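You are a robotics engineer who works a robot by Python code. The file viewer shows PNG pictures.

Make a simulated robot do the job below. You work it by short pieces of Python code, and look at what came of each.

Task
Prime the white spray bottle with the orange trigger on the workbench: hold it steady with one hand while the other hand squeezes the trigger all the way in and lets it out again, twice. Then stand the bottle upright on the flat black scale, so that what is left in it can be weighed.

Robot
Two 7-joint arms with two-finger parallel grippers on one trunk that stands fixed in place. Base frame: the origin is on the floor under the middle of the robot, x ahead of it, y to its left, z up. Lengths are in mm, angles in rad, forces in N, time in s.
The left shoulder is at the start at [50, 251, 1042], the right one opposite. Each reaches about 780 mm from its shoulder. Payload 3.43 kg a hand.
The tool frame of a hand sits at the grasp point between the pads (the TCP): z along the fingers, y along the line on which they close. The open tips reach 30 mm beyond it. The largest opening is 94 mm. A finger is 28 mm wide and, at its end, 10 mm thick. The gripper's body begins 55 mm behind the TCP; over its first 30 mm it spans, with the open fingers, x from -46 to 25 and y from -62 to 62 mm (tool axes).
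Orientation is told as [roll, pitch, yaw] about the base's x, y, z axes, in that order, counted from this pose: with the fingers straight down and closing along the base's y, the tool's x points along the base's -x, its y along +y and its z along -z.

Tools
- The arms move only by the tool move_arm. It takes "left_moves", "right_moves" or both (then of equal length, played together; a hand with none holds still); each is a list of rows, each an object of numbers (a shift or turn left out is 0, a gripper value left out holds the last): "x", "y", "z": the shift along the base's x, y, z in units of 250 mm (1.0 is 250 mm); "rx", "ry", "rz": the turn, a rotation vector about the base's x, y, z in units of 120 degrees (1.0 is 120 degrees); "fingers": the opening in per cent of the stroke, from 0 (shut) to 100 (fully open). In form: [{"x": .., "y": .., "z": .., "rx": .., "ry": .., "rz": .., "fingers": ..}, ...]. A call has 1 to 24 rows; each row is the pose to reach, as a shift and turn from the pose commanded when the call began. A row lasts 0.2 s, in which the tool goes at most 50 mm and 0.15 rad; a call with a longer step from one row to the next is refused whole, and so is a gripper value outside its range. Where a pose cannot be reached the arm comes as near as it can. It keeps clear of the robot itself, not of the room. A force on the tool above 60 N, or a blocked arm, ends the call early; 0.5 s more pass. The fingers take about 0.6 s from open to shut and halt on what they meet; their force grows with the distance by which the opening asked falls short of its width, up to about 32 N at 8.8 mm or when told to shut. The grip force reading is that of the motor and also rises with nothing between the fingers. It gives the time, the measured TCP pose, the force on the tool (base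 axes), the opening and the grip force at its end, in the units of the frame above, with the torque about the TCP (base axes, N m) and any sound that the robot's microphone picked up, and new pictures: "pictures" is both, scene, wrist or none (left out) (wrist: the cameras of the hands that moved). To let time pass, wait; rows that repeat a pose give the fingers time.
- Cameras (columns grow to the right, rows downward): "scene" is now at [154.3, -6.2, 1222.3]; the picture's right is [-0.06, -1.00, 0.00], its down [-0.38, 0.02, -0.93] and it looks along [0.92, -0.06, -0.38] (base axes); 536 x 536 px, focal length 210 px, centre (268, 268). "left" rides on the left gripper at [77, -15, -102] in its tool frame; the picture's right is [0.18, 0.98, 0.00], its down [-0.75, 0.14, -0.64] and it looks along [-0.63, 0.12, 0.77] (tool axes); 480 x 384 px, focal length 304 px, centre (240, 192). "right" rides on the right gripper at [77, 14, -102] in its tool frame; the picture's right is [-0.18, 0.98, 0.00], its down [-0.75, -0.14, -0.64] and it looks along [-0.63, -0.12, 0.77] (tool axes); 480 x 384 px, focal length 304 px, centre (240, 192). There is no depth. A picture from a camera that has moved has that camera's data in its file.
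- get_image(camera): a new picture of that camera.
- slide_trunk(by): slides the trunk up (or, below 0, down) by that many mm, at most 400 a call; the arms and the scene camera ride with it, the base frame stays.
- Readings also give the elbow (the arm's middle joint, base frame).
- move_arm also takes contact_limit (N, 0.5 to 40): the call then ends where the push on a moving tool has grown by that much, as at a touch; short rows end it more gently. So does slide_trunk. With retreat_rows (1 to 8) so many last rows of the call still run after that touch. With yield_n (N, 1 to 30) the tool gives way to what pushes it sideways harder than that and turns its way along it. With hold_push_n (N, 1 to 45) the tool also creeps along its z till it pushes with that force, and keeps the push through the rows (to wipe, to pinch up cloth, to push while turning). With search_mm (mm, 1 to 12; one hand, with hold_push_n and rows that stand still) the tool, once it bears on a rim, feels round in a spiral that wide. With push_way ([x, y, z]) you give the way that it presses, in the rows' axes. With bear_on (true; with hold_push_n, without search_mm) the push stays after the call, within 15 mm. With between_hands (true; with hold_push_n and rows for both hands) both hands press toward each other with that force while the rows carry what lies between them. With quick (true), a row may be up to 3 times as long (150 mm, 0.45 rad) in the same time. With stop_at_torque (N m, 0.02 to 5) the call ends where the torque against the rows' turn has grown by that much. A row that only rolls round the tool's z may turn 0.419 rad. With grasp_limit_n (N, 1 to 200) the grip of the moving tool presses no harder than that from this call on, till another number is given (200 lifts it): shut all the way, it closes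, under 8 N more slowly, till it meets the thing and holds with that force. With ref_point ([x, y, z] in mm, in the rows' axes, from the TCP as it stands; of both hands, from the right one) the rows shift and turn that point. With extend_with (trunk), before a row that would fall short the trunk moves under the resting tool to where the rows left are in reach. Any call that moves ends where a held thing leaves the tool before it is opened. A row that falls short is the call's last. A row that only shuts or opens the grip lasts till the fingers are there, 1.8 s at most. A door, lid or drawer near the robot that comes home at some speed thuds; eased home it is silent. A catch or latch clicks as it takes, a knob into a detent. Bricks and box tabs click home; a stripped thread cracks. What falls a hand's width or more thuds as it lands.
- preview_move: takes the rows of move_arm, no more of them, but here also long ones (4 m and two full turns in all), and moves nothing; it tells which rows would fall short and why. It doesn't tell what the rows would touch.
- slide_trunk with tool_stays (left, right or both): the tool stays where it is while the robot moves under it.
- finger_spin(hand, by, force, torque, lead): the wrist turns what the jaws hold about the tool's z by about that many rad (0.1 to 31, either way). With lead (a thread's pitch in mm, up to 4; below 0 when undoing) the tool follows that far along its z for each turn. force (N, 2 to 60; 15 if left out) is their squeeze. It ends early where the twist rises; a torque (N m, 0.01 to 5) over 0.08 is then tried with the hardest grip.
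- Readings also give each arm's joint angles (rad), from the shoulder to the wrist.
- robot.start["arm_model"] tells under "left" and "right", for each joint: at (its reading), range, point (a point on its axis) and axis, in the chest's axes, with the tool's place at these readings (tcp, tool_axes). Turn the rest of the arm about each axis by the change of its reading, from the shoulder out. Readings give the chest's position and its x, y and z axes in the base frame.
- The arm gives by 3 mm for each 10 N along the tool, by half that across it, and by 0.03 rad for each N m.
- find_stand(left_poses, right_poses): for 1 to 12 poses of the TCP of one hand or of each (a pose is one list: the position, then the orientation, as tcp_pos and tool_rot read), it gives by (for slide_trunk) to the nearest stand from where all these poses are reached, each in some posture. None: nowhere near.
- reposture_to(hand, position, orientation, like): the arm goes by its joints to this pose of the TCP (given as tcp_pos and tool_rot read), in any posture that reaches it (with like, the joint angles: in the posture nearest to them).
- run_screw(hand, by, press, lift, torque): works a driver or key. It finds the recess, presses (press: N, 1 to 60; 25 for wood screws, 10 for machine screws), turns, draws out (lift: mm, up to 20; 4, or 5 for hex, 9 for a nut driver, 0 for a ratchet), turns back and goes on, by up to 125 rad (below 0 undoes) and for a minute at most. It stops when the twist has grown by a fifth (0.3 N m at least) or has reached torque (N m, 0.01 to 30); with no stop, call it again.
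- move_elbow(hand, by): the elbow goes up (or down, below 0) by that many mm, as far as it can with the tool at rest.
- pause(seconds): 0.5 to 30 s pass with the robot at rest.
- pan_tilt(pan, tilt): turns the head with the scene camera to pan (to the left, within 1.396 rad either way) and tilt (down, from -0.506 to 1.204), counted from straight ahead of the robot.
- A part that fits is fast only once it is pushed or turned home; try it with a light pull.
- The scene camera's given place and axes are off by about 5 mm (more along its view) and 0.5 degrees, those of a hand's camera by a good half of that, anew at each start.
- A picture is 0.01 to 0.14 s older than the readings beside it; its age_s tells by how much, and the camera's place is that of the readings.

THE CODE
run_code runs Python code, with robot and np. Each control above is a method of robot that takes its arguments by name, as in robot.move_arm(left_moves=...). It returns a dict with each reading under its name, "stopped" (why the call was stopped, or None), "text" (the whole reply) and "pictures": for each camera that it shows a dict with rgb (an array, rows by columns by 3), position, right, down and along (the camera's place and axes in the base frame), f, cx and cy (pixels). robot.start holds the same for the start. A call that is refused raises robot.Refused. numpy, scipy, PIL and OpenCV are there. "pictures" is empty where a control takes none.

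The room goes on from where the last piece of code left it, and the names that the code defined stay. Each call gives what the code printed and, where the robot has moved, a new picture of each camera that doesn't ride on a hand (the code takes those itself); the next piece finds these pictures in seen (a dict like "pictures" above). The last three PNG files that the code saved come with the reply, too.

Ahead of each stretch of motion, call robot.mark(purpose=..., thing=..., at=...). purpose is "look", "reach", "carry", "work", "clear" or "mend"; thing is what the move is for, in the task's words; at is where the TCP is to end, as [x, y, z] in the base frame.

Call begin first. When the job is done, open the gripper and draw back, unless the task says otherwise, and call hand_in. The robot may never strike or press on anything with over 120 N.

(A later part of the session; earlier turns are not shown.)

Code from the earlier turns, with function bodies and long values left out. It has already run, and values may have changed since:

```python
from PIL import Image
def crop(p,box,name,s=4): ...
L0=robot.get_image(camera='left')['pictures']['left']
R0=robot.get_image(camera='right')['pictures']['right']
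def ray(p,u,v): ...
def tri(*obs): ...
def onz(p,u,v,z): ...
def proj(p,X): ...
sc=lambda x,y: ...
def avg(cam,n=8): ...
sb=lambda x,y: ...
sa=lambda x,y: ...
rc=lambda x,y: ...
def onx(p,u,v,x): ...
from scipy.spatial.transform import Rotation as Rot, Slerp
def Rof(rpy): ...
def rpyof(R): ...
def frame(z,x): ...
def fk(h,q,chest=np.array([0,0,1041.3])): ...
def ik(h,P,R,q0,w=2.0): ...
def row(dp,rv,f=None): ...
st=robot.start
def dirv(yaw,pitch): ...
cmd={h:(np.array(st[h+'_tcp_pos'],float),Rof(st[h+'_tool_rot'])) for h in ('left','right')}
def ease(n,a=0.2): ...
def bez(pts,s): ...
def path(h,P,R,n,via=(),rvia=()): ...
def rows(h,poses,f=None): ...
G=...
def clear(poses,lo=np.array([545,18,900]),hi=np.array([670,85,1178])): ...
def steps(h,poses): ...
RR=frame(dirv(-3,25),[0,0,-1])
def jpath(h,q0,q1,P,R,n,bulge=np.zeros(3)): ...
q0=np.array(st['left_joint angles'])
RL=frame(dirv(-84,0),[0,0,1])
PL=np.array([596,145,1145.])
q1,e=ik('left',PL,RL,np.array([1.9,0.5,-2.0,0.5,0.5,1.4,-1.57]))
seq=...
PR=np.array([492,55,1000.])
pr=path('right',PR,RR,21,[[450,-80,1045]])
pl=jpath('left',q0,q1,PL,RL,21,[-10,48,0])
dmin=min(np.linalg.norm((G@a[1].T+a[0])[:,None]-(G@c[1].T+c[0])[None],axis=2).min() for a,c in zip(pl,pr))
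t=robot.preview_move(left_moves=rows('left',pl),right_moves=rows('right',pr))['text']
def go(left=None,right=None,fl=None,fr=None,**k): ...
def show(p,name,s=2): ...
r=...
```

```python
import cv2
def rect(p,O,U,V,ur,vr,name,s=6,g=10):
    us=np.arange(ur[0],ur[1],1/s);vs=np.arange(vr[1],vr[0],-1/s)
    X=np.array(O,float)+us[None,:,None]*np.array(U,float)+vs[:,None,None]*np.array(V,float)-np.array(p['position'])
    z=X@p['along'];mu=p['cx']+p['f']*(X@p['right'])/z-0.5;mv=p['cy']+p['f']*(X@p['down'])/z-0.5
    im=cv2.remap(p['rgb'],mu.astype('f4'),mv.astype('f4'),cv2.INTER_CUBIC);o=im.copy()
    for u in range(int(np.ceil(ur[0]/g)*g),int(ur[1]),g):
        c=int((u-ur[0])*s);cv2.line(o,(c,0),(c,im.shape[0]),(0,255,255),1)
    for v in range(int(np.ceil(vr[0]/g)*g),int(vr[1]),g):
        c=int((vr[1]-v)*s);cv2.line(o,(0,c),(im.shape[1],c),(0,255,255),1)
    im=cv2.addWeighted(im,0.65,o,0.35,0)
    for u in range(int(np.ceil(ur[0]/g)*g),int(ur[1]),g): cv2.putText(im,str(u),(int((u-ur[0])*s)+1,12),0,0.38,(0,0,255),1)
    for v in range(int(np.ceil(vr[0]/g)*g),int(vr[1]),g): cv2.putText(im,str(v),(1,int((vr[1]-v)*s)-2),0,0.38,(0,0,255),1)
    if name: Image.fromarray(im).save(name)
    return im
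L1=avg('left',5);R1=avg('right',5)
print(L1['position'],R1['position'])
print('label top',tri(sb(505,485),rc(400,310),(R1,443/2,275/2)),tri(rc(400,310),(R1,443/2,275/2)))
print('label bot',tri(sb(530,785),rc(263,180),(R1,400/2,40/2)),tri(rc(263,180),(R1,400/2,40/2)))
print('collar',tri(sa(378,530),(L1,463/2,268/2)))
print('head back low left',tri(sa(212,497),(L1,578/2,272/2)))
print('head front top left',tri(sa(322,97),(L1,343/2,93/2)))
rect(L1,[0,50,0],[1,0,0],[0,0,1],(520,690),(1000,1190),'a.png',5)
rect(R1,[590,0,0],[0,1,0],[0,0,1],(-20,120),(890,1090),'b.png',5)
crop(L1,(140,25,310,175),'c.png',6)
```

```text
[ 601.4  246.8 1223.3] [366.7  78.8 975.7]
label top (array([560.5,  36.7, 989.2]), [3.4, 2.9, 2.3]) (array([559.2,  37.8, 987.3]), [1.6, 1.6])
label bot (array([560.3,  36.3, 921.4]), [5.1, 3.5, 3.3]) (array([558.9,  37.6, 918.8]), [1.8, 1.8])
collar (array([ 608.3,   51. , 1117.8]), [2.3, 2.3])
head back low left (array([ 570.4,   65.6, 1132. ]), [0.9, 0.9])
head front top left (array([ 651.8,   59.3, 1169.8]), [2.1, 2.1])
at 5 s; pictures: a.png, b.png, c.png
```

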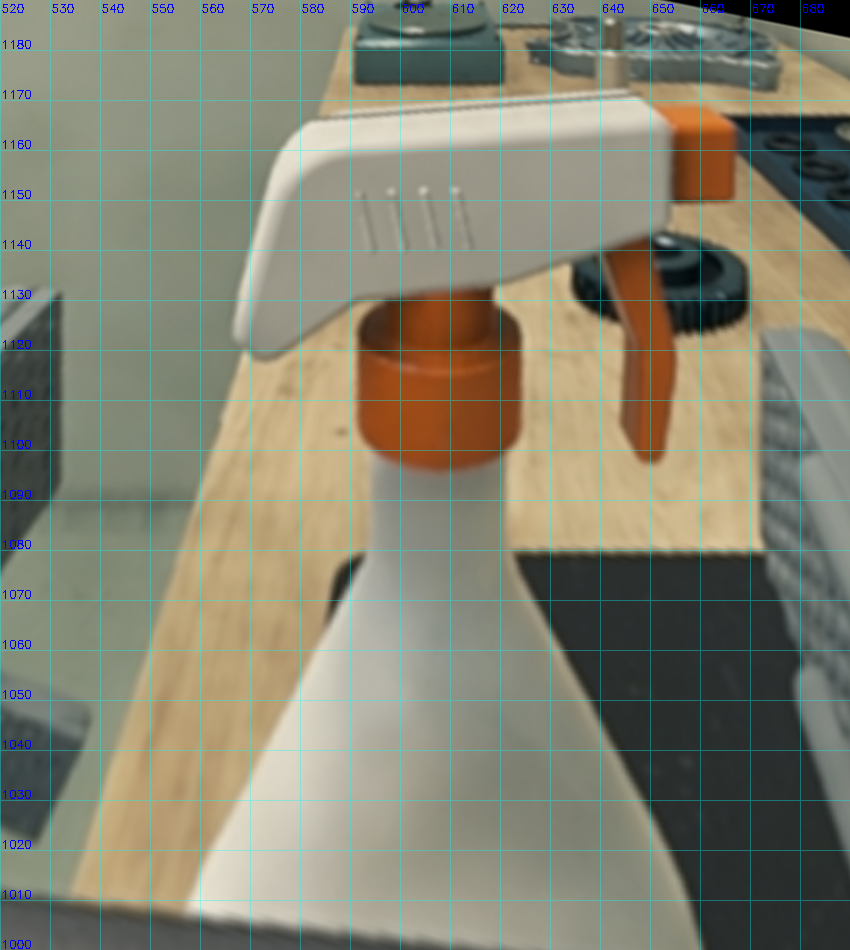

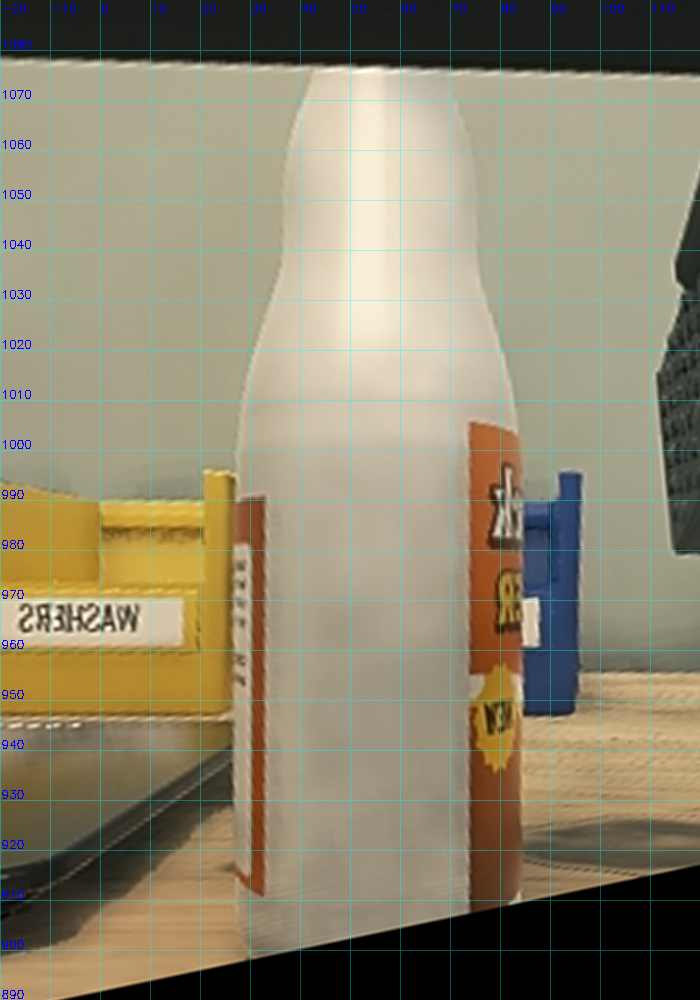

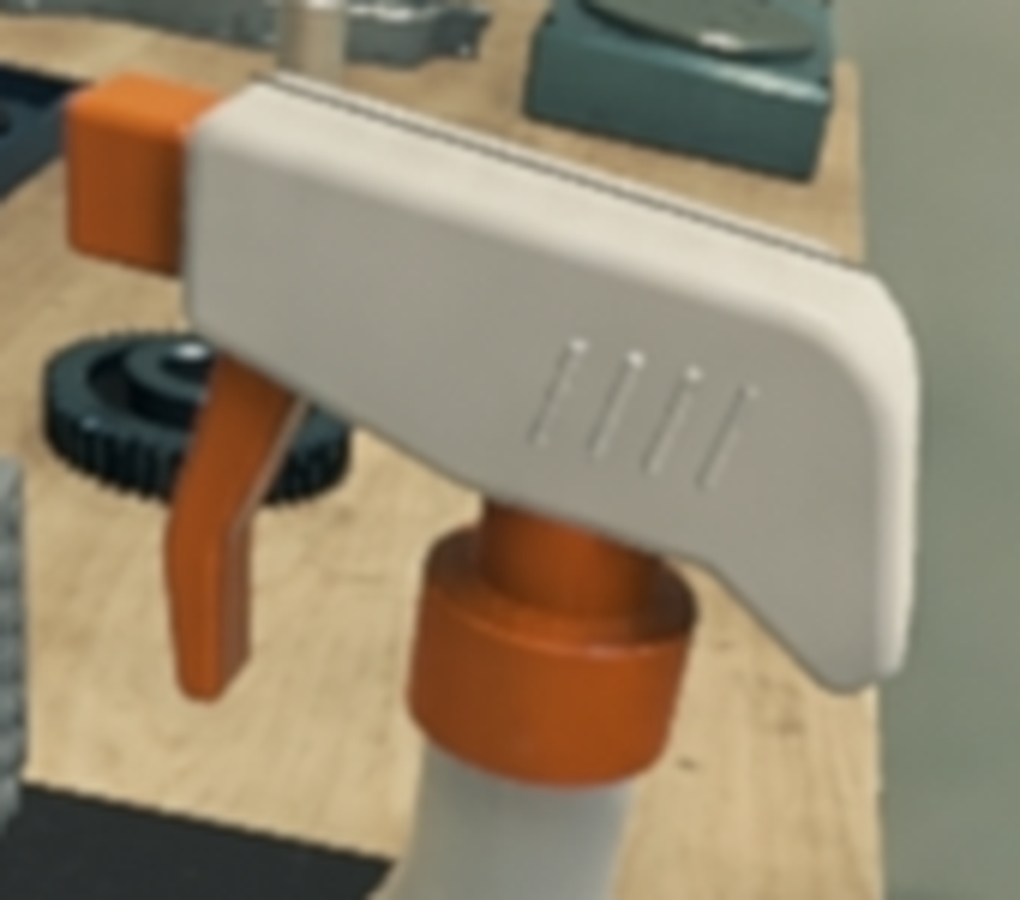

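```python
S1=avg('scene',5)
rect(S1,[590,0,0],[0,1,0],[0,0,1],(90,340),(1070,1280),'a.png',4)
crop(S1,(140,290,300,410),'b.png',6)
RG=frame(dirv(-4.3,25),[0,0,-1]);PG=np.array([591,54.9,966.])
pr=path('right',PG,RG,9)
for yaw in(-94,-92,-91,-90,-88):
    RS=frame(dirv(yaw,0),[0,0,1]);PS=np.array([622,58,1101.])
    pl=path('left',PS,RS,9,[[615,130,1101]])
    print(yaw,robot.preview_move(left_moves=rows('left',pl),right_moves=rows('right',pr))['text'],ik('left',PS,RS,np.array(r['left_joint angles']))[0].round(2))
# bench height / scale height with the new views
print('disp corner',tri((R0,584/2,245/2),(L0,82/2,255/2)))
print('knot dot',tri((L0,431/2,326/2),rc(582,230)))
print('dot',tri(sc(203,581),(L0,406/2,447/2),(R1,661/2,60/2)))
print('disp far left',tri(sc(647,707),(R1,186/2,130/2)),'far right',tri(sc(790,703),(R0,588/2,274/2),(R1,60/2,162/2)))
print('edge',onz(L1,577/2,480/2,900),onz(L1,567/2,75/2,900))
```

```text
-94 every row is in reach [ 1.71  0.07 -2.02  0.18  0.45  1.55 -1.51]
-92 every row is in reach [ 1.76  0.18 -2.02  0.41  0.45  1.41 -1.56]
-91 every row is in reach [ 1.78  0.21 -2.02  0.48  0.45  1.36 -1.57]
-90 every row is in reach [ 1.79  0.24 -2.02  0.54  0.45  1.32 -1.59]
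-88 every row is in reach [ 1.81  0.28 -2.02  0.64  0.45  1.24 -1.61]
disp corner (array([ 585.5, -122.3,  912.3]), [2.6, 2.6])
knot dot (array([642.2, 171.5, 838.5]), [11.8, 11.8])
dot (array([784.2, 160.3, 898.6]), [6.1, 7.3, 11.6])
disp far left (array([612.9, -62.7, 920.5]), [2.8, 2.8]) far right (array([ 606.3, -121.3,  922.5]), [3.7, 3.5, 2.1])
edge [499.8 -64.6 900. ] [  496.6 -1368.5   900. ]
at 5 s; pictures: scene, a.png, b.png
```

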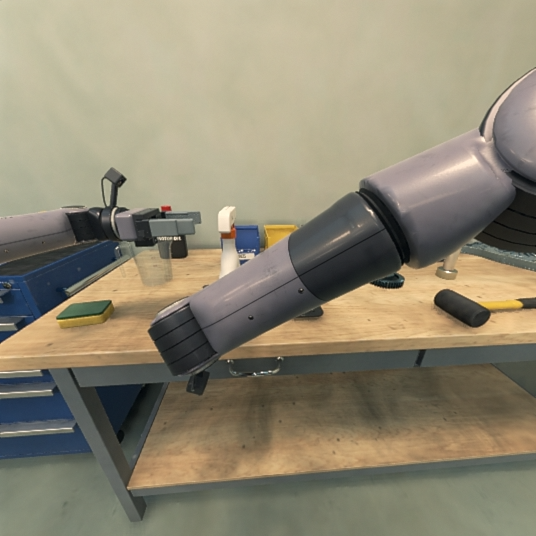

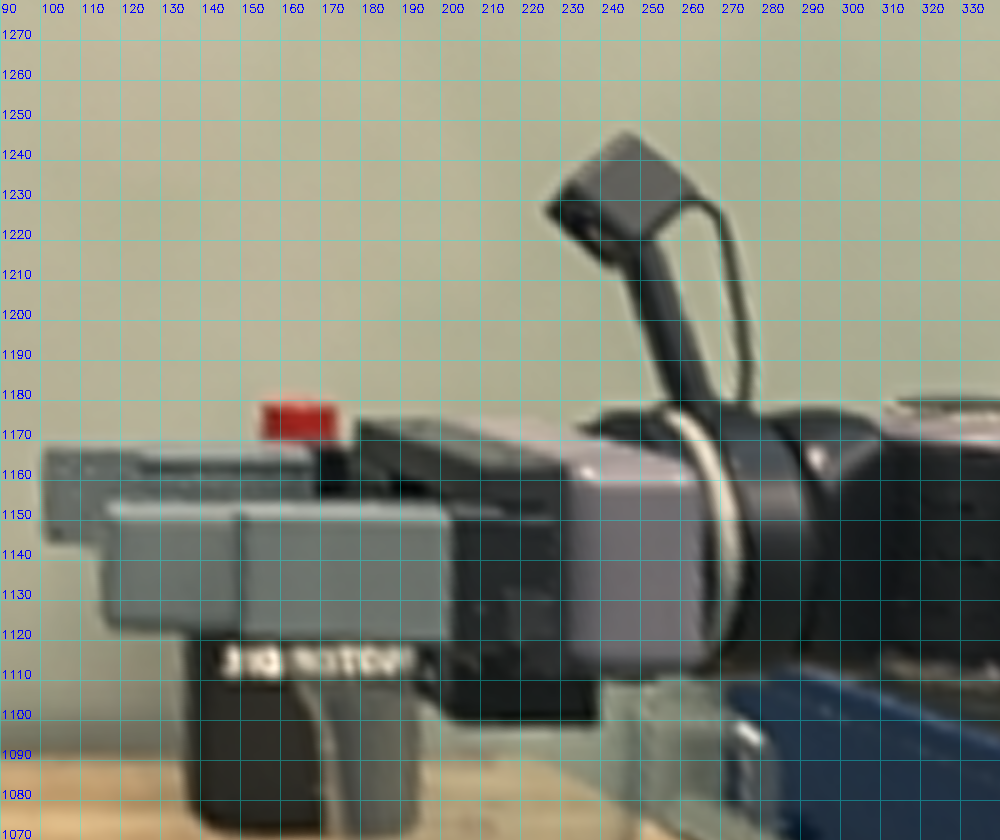

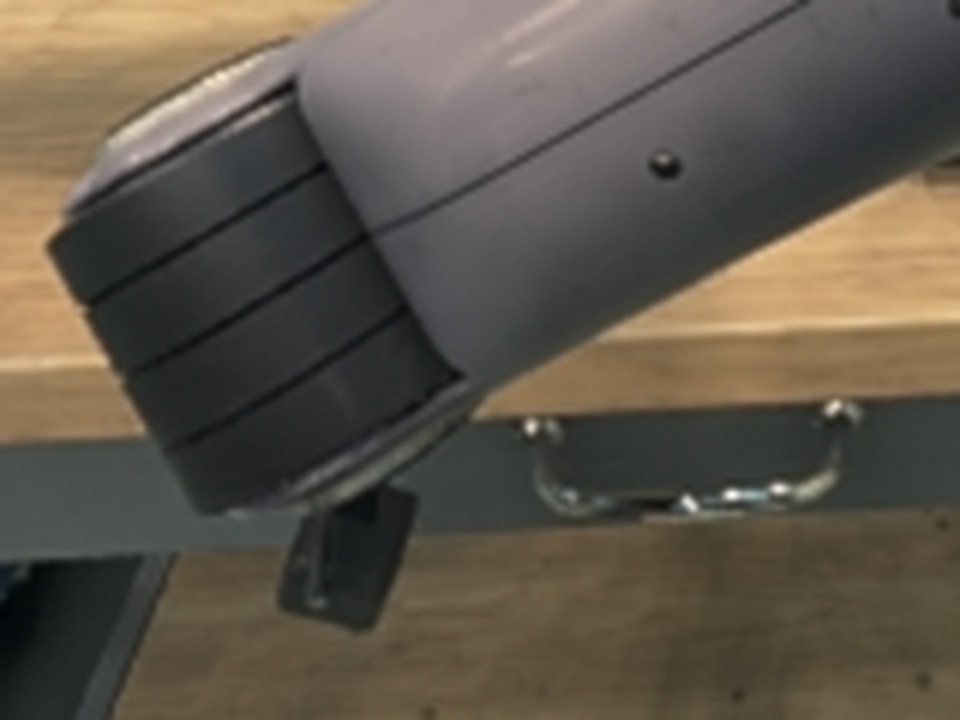

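```python
RS=frame(dirv(-92,0),[0,0,1])
pr=path('right',PG,RG,9,[[545,58.5,975]])
pl=path('left',np.array([620,112,1102.]),frame(dirv(-91,0),[0,0,1]),9)
t=robot.preview_move(left_moves=rows('left',pl),right_moves=rows('right',pr))['text'];print(t)
if 'every row' in t:
    robot.mark(purpose='reach',thing='white spray bottle',at=PG.tolist())
    r=go(pl,pr,100,100)
    L2=avg('left',3);R2=avg('right',3)
    show(R2,'right.png')
    rect(L2,[0,53,0],[1,0,0],[0,0,1],(540,700),(1020,1190),'a.png',5)
    rect(R2,[600,0,0],[0,1,0],[0,0,1],(-20,130),(890,1030),'b.png',5)
```

```text
every row is in reach
time: 7.1
left_tcp_pos: [621.5, 112.4, 1102.0]
left_tool_rot: [-1.37, 1.569, 0.186]
left_force: [0.0, 0.5, -0.5]
left_ft_torque: [-0.02, -0.01, 0.01]
left_finger_gap: 93.9
left_gripper_force: 0.1
left_joint angles: [1.773, 0.291, -2.018, 0.457, 0.431, 1.464, -1.564]
left_elbow: [334.9, 319.3, 1091.2]
right_tcp_pos: [591.0, 55.3, 967.2]
right_tool_rot: [-0.001, -1.131, -0.073]
right_force: [-0.4, 0.1, 0.3]
right_ft_torque: [0.01, 0.01, 0.01]
right_finger_gap: 94.4
right_gripper_force: 0.0
right_joint angles: [2.002, -0.185, -2.107, 1.311, -2.192, 1.178, -1.276]
right_elbow: [317.7, -180.5, 1154.5]
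left joints allow a turn about the tool's z of: [1.396, -4.538]
right joints allow a turn about the tool's z of: [4.712, -1.047]
trunk travel left (down, up): [-257.0, 175.0]
chest position: [-0.1, 0.6, 1041.6]
chest axes: [[1.0, 0.0, 0.0001], [0.0, 1.0, -0.0001], [-0.0001, 0.0001, 1.0]]
head pan, tilt: [-0.065, 0.387]
at 7 s; pictures: scene, right.png, a.png, b.png
```

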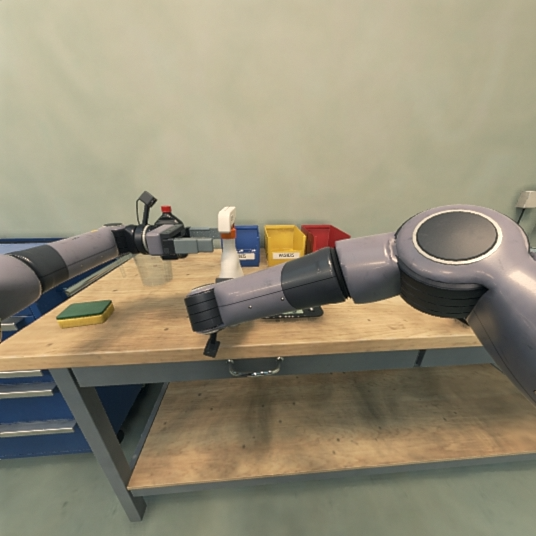

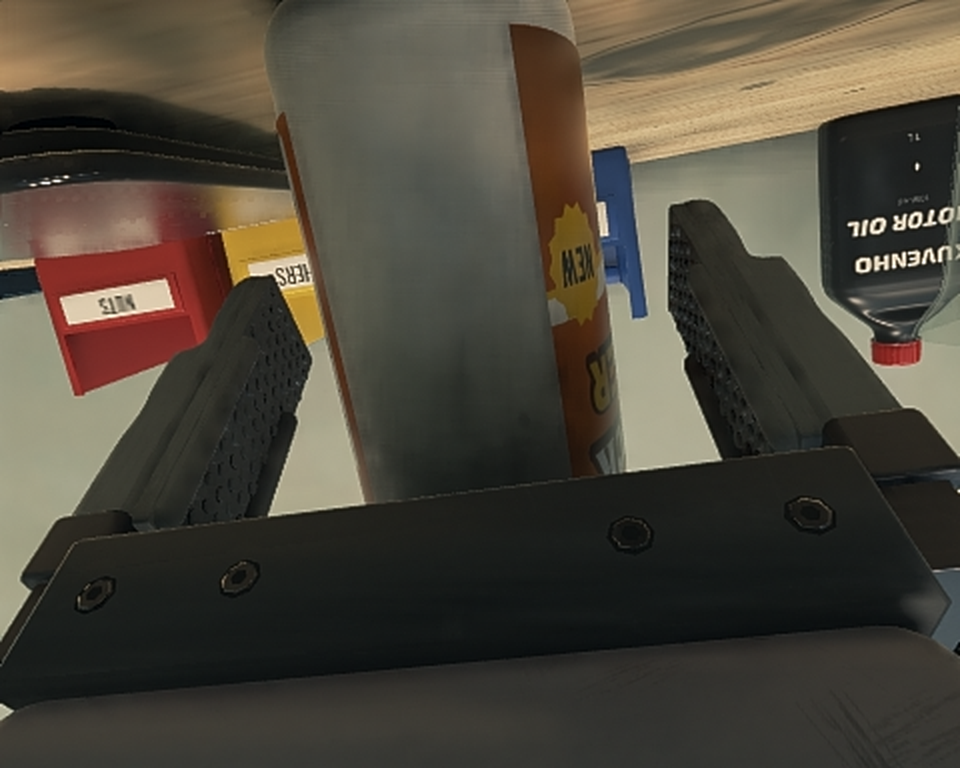

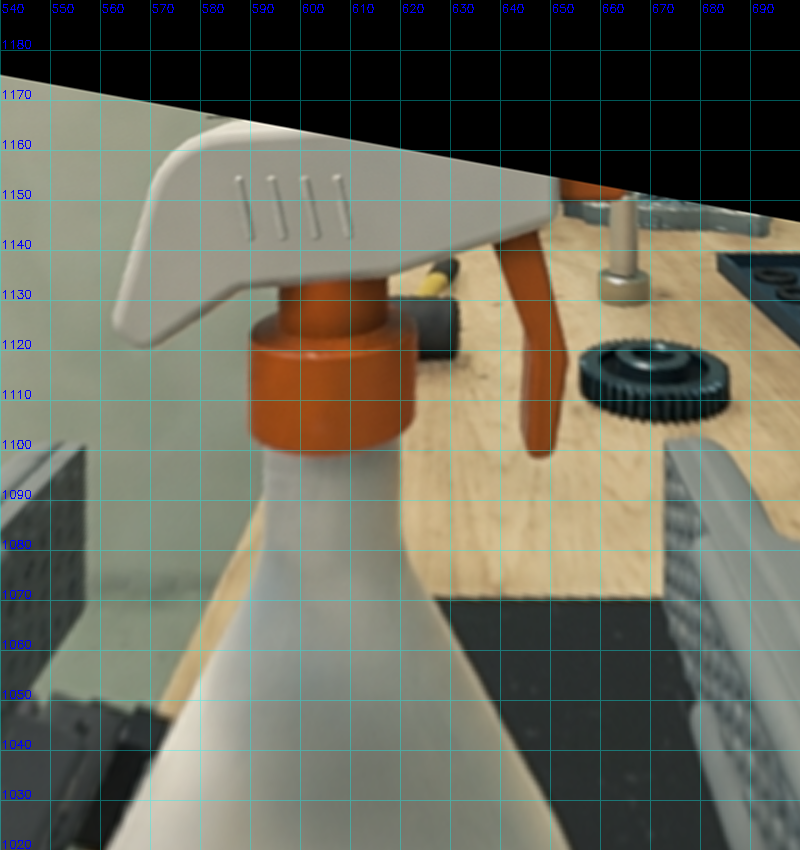

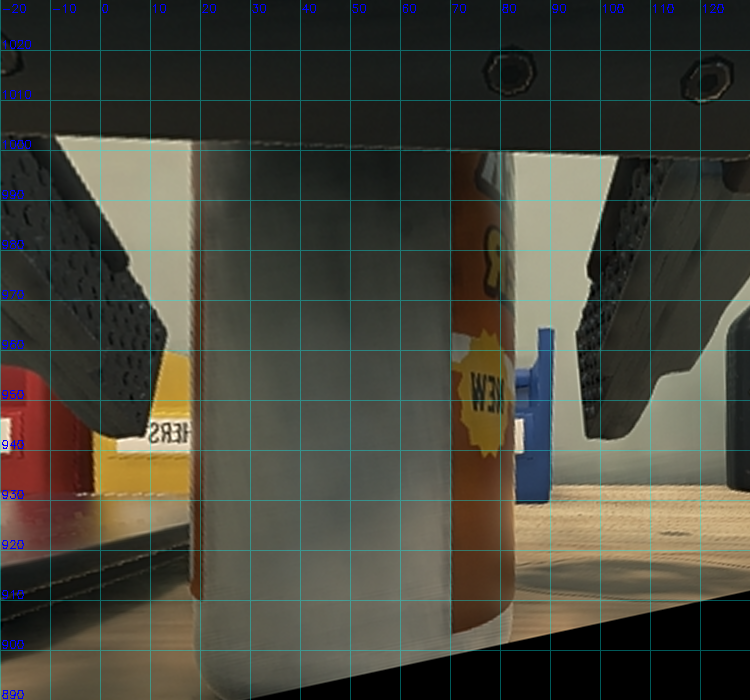

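```python
PS=np.array([623,59,1101.5])
pl=path('left',PS,RS,7)
t=robot.preview_move(left_moves=rows('left',pl))['text'];print(t)
robot.mark(purpose='reach',thing='white spray bottle',at=PG.tolist())
r=go(None,[cmd['right']],None,0,grasp_limit_n=30)
if 'every row' in t and 50<r['right_finger_gap']<70:
    robot.mark(purpose='reach',thing='orange trigger',at=PS.tolist())
    r=go(pl,None,list(np.linspace(100,82,8)[1:]))
L3=avg('left',3);R3=avg('right',3)
show(R3,'right.png');show(L3,'left.png')
rect(L3,[0,53,0],[1,0,0],[0,0,1],(560,690),(1050,1170),'a.png',7)
```

```text
every row is in reach
time: 8.3
left_tcp_pos: [621.6, 112.4, 1102.0]
left_tool_rot: [-1.234, 1.567, 0.319]
left_force: [-0.1, 0.5, 0.4]
left_mean force: [-0.04, -0.14, -0.03]
left_ft_torque: [-0.03, 0.0, 0.0]
left_finger_gap: 93.9
left_gripper_force: 0.1
left_joint angles: [1.773, 0.293, -2.019, 0.459, 0.431, 1.463, -1.566]
left_elbow: [336.3, 321.4, 1095.1]
right_tcp_pos: [591.1, 55.4, 967.6]
right_tool_rot: [-0.001, -1.131, -0.073]
right_force: [-0.2, 0.2, -0.2]
right_mean force: [0.16, 0.05, -0.24]
right_ft_torque: [-0.01, 0.0, 0.01]
right_finger_gap: 59.4
right_gripper_force: 31.6
right_joint angles: [2.004, -0.185, -2.107, 1.311, -2.19, 1.176, -1.276]
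right_elbow: [317.7, -180.5, 1154.5]
right joints allow a turn about the tool's z of: [4.712, -1.047]
trunk travel left (down, up): [-257.0, 175.0]
chest position: [-0.1, 0.5, 1041.6]
chest axes: [[1.0, 0.0, 0.0], [0.0, 1.0, 0.0], [0.0, 0.0, 1.0]]
head pan, tilt: [-0.065, 0.387]
time: 10.0
left_tcp_pos: [625.1, 57.5, 1101.5]
left_tool_rot: [-0.851, 1.566, 0.684]
left_force: [0.1, -1.3, -0.7]
left_ft_torque: [0.01, -0.02, 0.01]
left_finger_gap: 77.1
left_gripper_force: 0.0
left_joint angles: [1.745, 0.155, -1.986, 0.354, 0.415, 1.436, -1.541]
left_elbow: [345.6, 277.5, 1084.0]
right_tcp_pos: [591.1, 55.4, 967.6]
right_tool_rot: [-0.001, -1.131, -0.073]
right_force: [-0.5, -0.1, -0.3]
right_ft_torque: [0.03, 0.02, 0.06]
right_finger_gap: 59.4
right_gripper_force: 31.3
right_joint angles: [2.004, -0.185, -2.107, 1.311, -2.19, 1.176, -1.276]
right_elbow: [317.7, -180.5, 1154.5]
left joints allow a turn about the tool's z of: [1.396, -4.538]
trunk travel left (down, up): [-257.0, 175.0]
chest position: [-0.1, 0.4, 1041.6]
chest axes: [[1.0, 0.0, 0.0], [0.0, 1.0, 0.0001], [0.0, -0.0001, 1.0]]
head pan, tilt: [-0.065, 0.387]
at 10 s; pictures: scene, right.png, left.png, a.png
```

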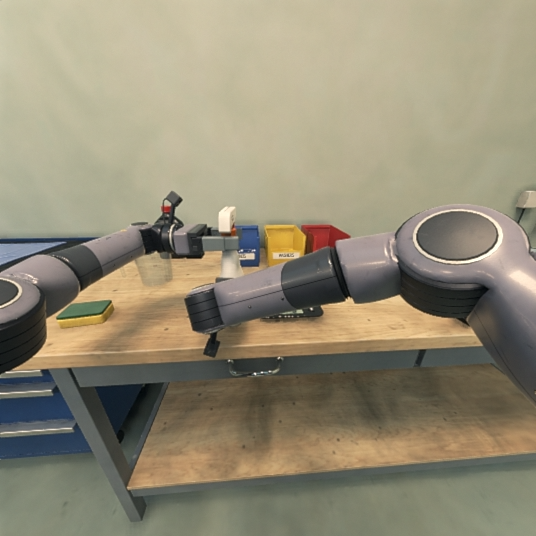

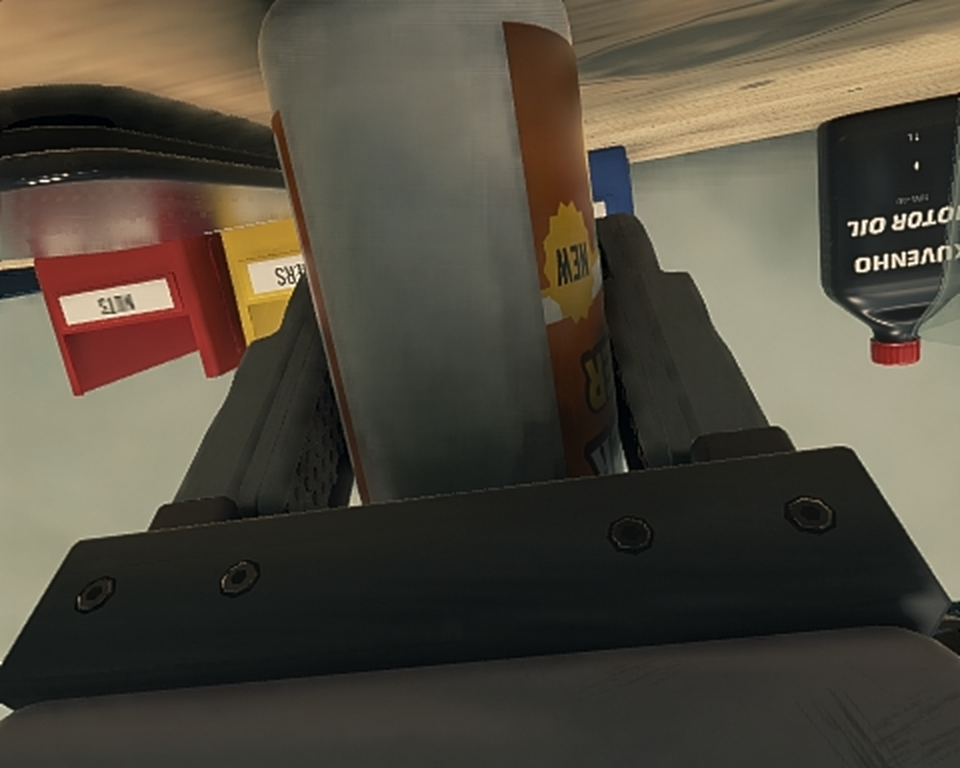

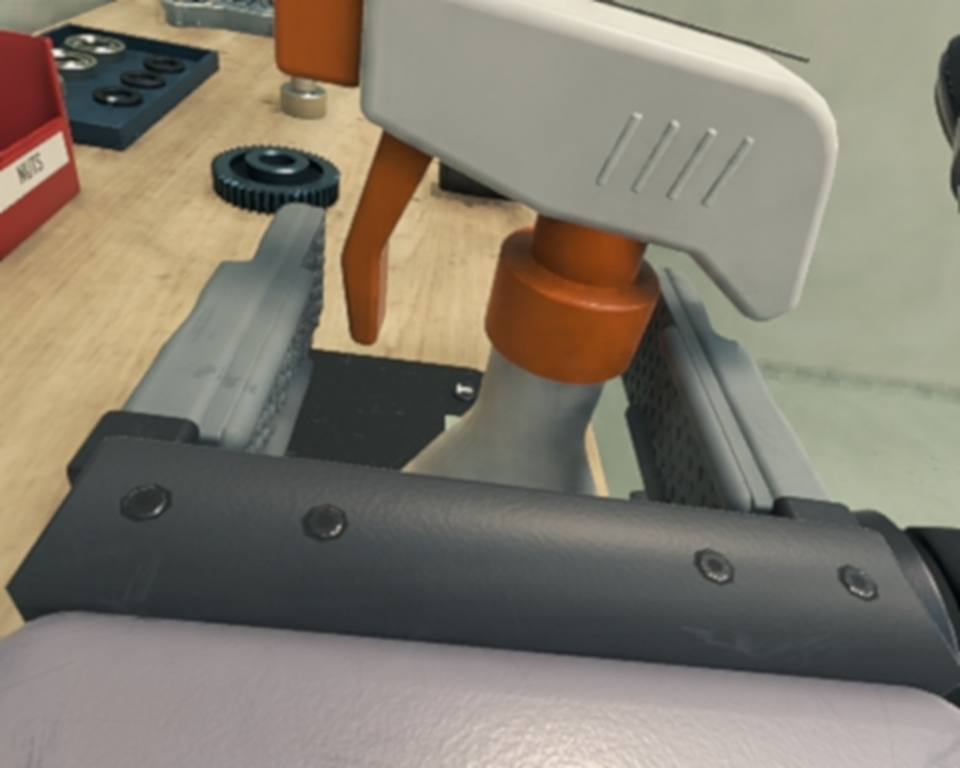

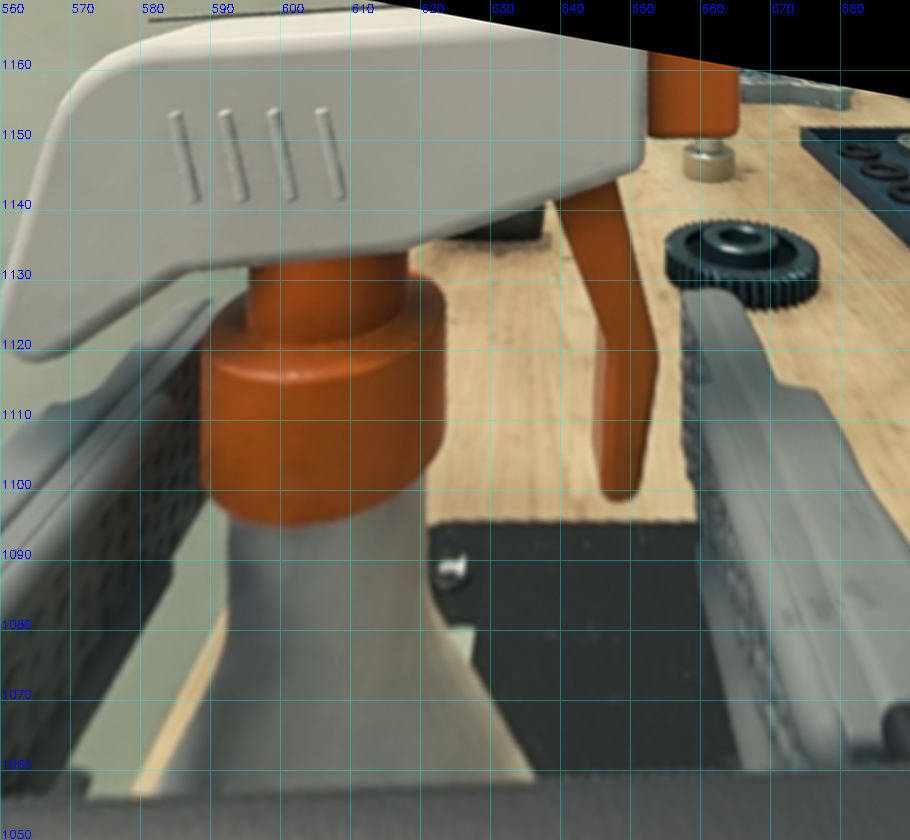

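```python
pc=lambda g:[100*x/94 for x in g]
at=lambda x:(np.array([x,59+(623-x)*0.035,1101.5]),RS)
robot.mark(purpose='work',thing='orange trigger',at=at(612)[0].tolist())
r=go([at(x) for x in(622.3,621.7,621.2,619.5,617.2,615,613,612)],None,pc([70,62,56,51,46,41,35,28]))
L4=avg('left',3);R4=avg('right',3)
show(R4,'right.png');show(L4,'left.png')
rect(L4,[0,53,0],[1,0,0],[0,0,1],(560,690),(1050,1170),'a.png',7)
```

```text
time: 12.7
left_tcp_pos: [613.9, 59.8, 1101.6]
left_tool_rot: [0.874, 1.564, 2.408]
left_force: [1.5, -0.4, -0.6]
left_ft_torque: [0.05, 0.18, -0.03]
left_finger_gap: 53.4
left_gripper_force: 29.1
left_joint angles: [1.785, 0.255, -1.983, 0.569, 0.41, 1.339, -1.576]
left_elbow: [335.9, 307.8, 1097.2]
right_tcp_pos: [588.8, 55.8, 967.4]
right_tool_rot: [-0.003, -1.134, -0.067]
right_force: [-2.0, -2.1, 0.8]
right_ft_torque: [-0.02, -0.13, 0.03]
right_finger_gap: 59.4
right_gripper_force: 31.7
right_joint angles: [2.007, -0.183, -2.108, 1.318, -2.196, 1.178, -1.272]
right_elbow: [316.7, -182.1, 1153.1]
left joints allow a turn about the tool's z of: [1.571, -4.712]
trunk travel left (down, up): [-257.0, 175.0]
chest position: [-0.1, 0.4, 1041.6]
chest axes: [[1.0, 0.0, 0.0], [0.0, 1.0, 0.0001], [0.0, -0.0001, 1.0]]
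head pan, tilt: [-0.065, 0.387]
heard: click
at 13 s; pictures: scene, right.png, left.png, a.png
```

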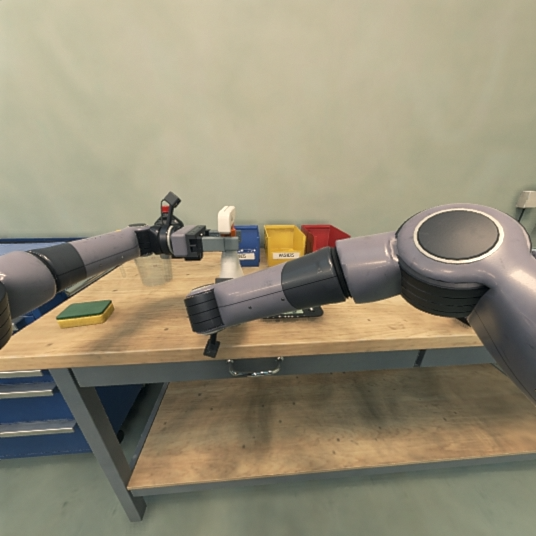

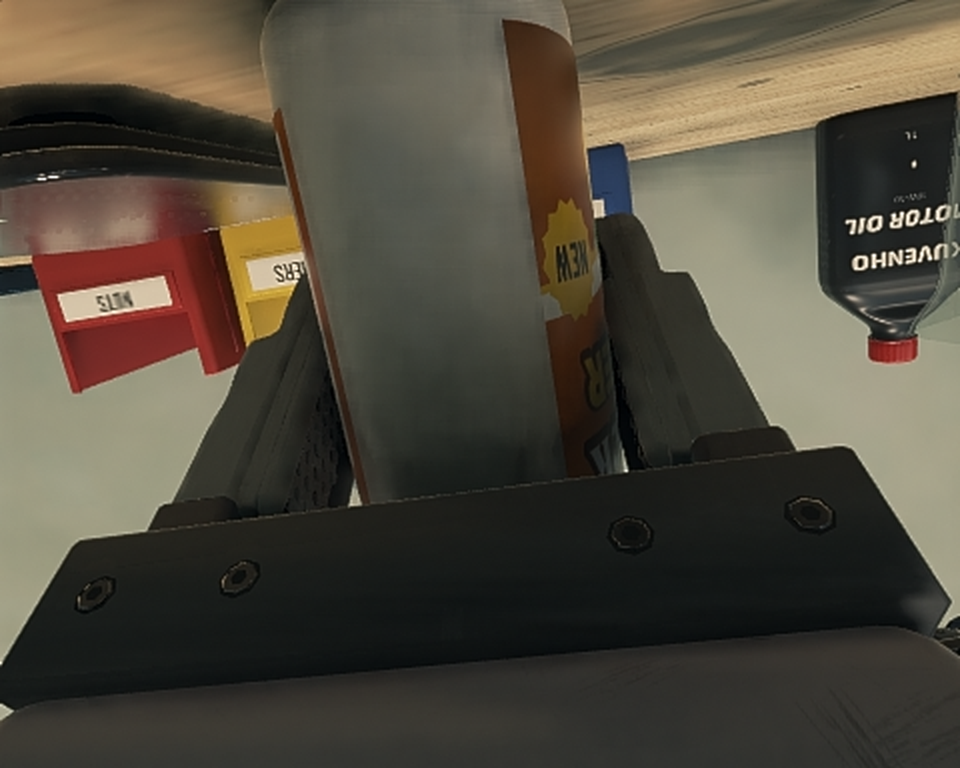

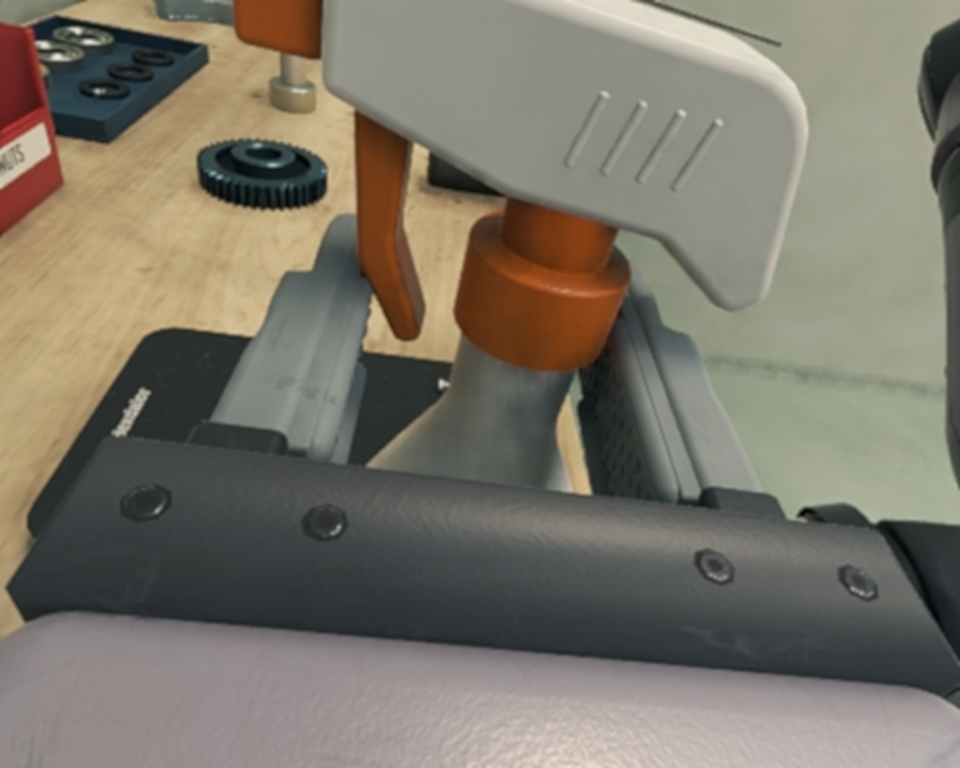

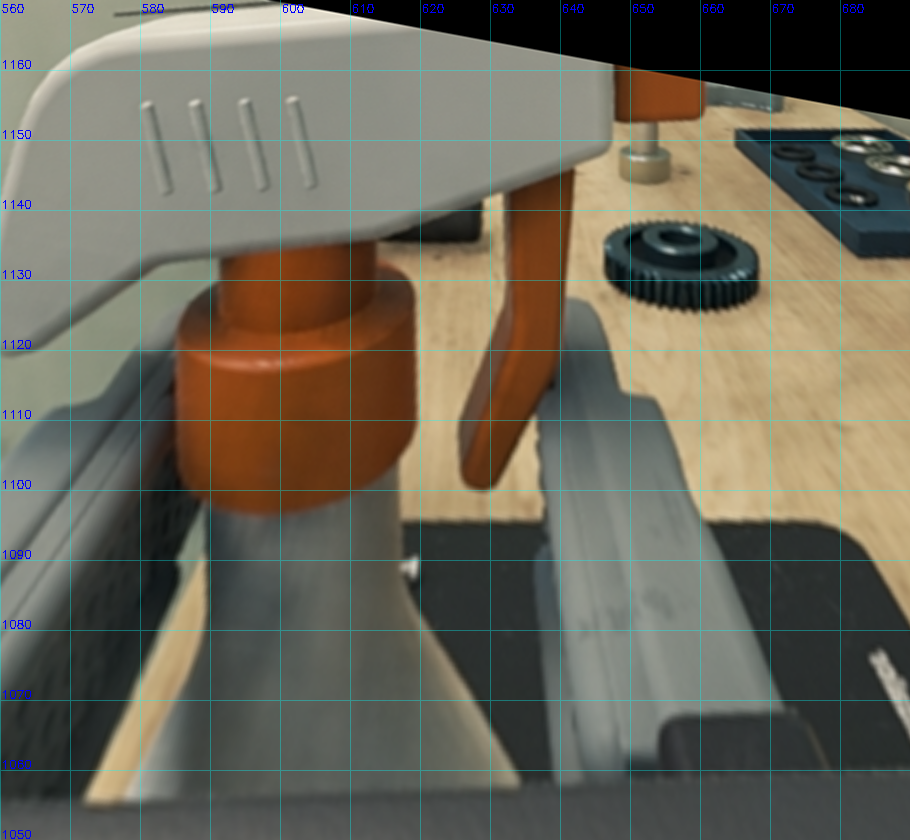

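```python
robot.mark(purpose='work',thing='orange trigger',at=at(619.5)[0].tolist())
r=go([at(613.5)],None,pc([48]))
L5=avg('left',3)
rect(L5,[0,53,0],[1,0,0],[0,0,1],(560,690),(1050,1170),'a.png',7)
```

```text
time: 13.5
left_tcp_pos: [614.8, 59.7, 1101.4]
left_tool_rot: [1.812, 1.558, -2.938]
left_force: [-0.7, -0.6, 0.8]
left_ft_torque: [-0.04, 0.41, -0.08]
left_finger_gap: 53.4
left_gripper_force: 19.2
left_joint angles: [1.778, 0.246, -1.979, 0.552, 0.414, 1.349, -1.569]
left_elbow: [338.9, 304.6, 1095.7]
right_tcp_pos: [589.3, 55.8, 967.3]
right_tool_rot: [0.003, -1.131, -0.073]
right_force: [-0.4, -0.9, 1.3]
right_ft_torque: [0.04, -0.08, 0.07]
right_finger_gap: 59.4
right_gripper_force: 31.4
right_joint angles: [2.005, -0.183, -2.107, 1.314, -2.192, 1.176, -1.274]
right_elbow: [317.5, -182.0, 1152.3]
left joints allow a turn about the tool's z of: [1.396, -4.712]
trunk travel left (down, up): [-257.0, 175.0]
chest position: [-0.2, 0.5, 1041.6]
chest axes: [[1.0, 0.0, 0.0001], [0.0, 1.0, 0.0], [-0.0001, 0.0, 1.0]]
head pan, tilt: [-0.065, 0.387]
at 14 s; pictures: scene, a.png
```

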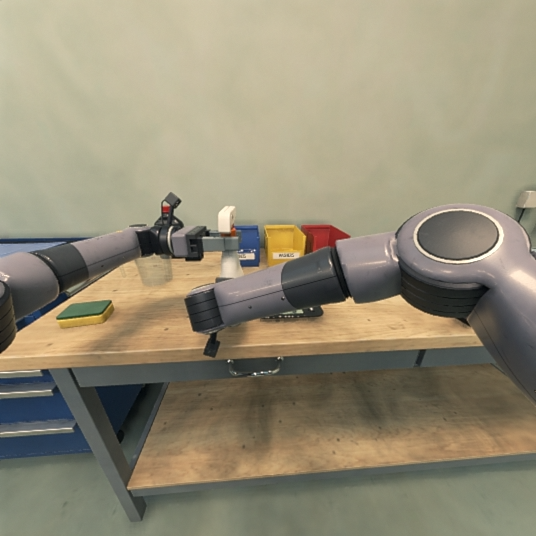

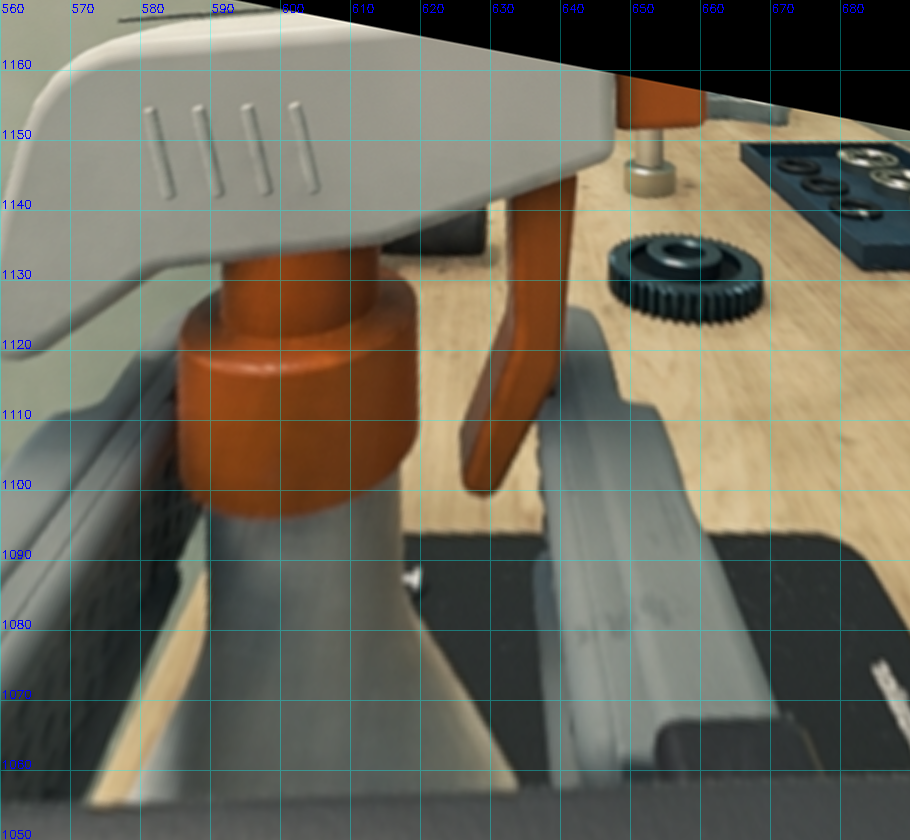

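```python
r=go([at(x) for x in(614.5,617,619,619.5)],None,pc([56,63,69,73]))
L6=avg('left',3)
rect(L6,[0,53,0],[1,0,0],[0,0,1],(560,690),(1050,1170),'a.png',7)
```

```text
time: 14.7
left_tcp_pos: [618.6, 60.0, 1101.9]
left_tool_rot: [-2.906, 1.568, -1.376]
left_force: [0.2, 0.1, 0.9]
left_ft_torque: [-0.03, 0.0, -0.02]
left_finger_gap: 72.9
left_gripper_force: 0.4
left_joint angles: [1.756, 0.195, -1.974, 0.438, 0.408, 1.401, -1.559]
left_elbow: [343.3, 290.1, 1088.0]
right_tcp_pos: [591.8, 55.5, 966.9]
right_tool_rot: [0.004, -1.129, -0.077]
right_force: [1.5, 0.4, 2.9]
right_ft_torque: [0.02, 0.08, -0.03]
right_finger_gap: 59.4
right_gripper_force: 32.0
right_joint angles: [2.004, -0.183, -2.105, 1.309, -2.189, 1.175, -1.278]
right_elbow: [317.5, -182.0, 1152.3]
left joints allow a turn about the tool's z of: [1.396, -4.538]
trunk travel left (down, up): [-257.0, 175.0]
chest position: [-0.1, 0.5, 1041.6]
chest axes: [[1.0, 0.0, -0.0001], [0.0, 1.0, -0.0001], [0.0001, 0.0001, 1.0]]
head pan, tilt: [-0.065, 0.387]
at 15 s; pictures: scene, a.png
```

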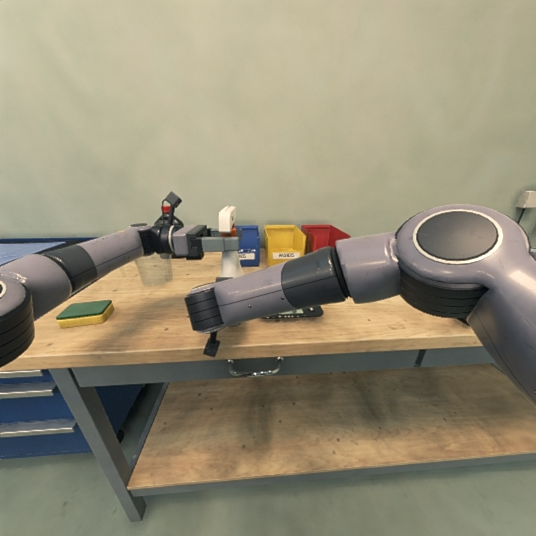

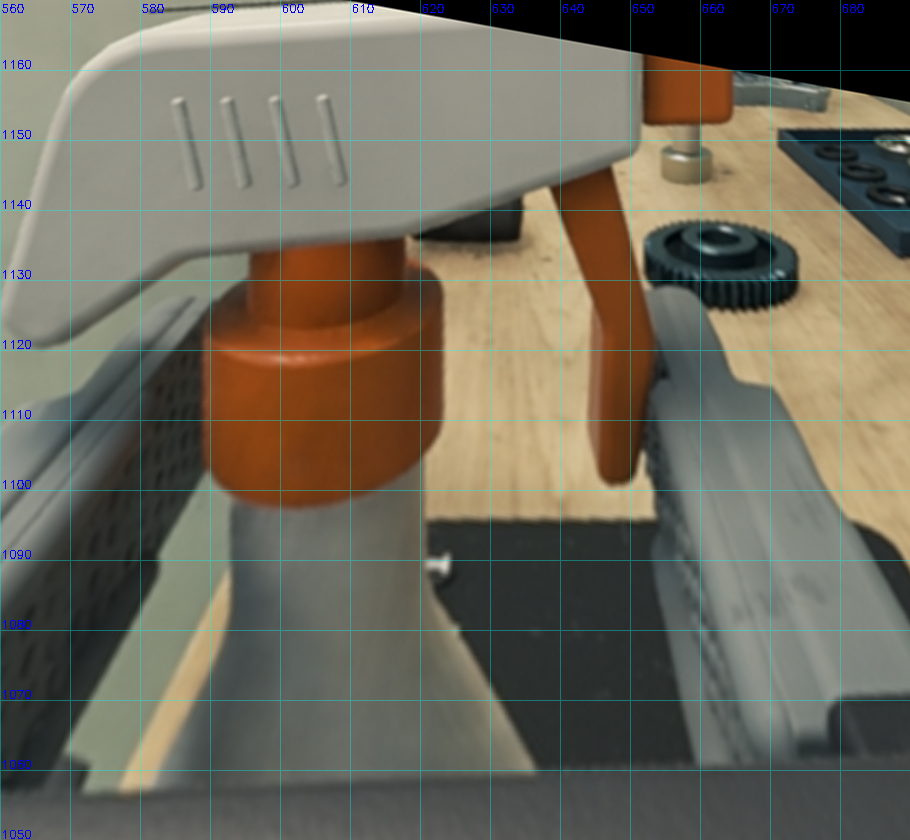

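```python
robot.mark(purpose='work',thing='orange trigger',at=at(617)[0].tolist())
r=go([at(x) for x in(621,621.5,620,618,617)],None,pc([64,57,50,42,30]))
L7=avg('left',3)
rect(L7,[0,53,0],[1,0,0],[0,0,1],(560,690),(1050,1170),'a.png',7)
```

```text
time: 16.6
left_tcp_pos: [617.1, 58.9, 1100.7]
left_tool_rot: [1.485, 1.56, 3.013]
left_force: [-1.5, 1.0, -0.1]
left_ft_torque: [-0.06, 0.28, -0.17]
left_finger_gap: 53.3
left_gripper_force: 30.2
left_joint angles: [1.765, 0.213, -1.974, 0.48, 0.405, 1.382, -1.553]
left_elbow: [341.1, 297.7, 1090.5]
right_tcp_pos: [591.7, 55.1, 966.9]
right_tool_rot: [0.002, -1.132, -0.073]
right_force: [0.8, -2.5, -0.9]
right_ft_torque: [0.0, -0.11, 0.08]
right_finger_gap: 59.4
right_gripper_force: 31.4
right_joint angles: [2.004, -0.183, -2.108, 1.314, -2.196, 1.175, -1.272]
right_elbow: [317.5, -182.0, 1152.3]
left joints allow a turn about the tool's z of: [1.396, -4.538]
trunk travel left (down, up): [-257.0, 175.0]
chest position: [-0.1, 0.4, 1041.6]
chest axes: [[1.0, 0.0, 0.0], [0.0, 1.0, 0.0001], [0.0, -0.0001, 1.0]]
head pan, tilt: [-0.065, 0.387]
heard: click
at 17 s; pictures: scene, a.png
```

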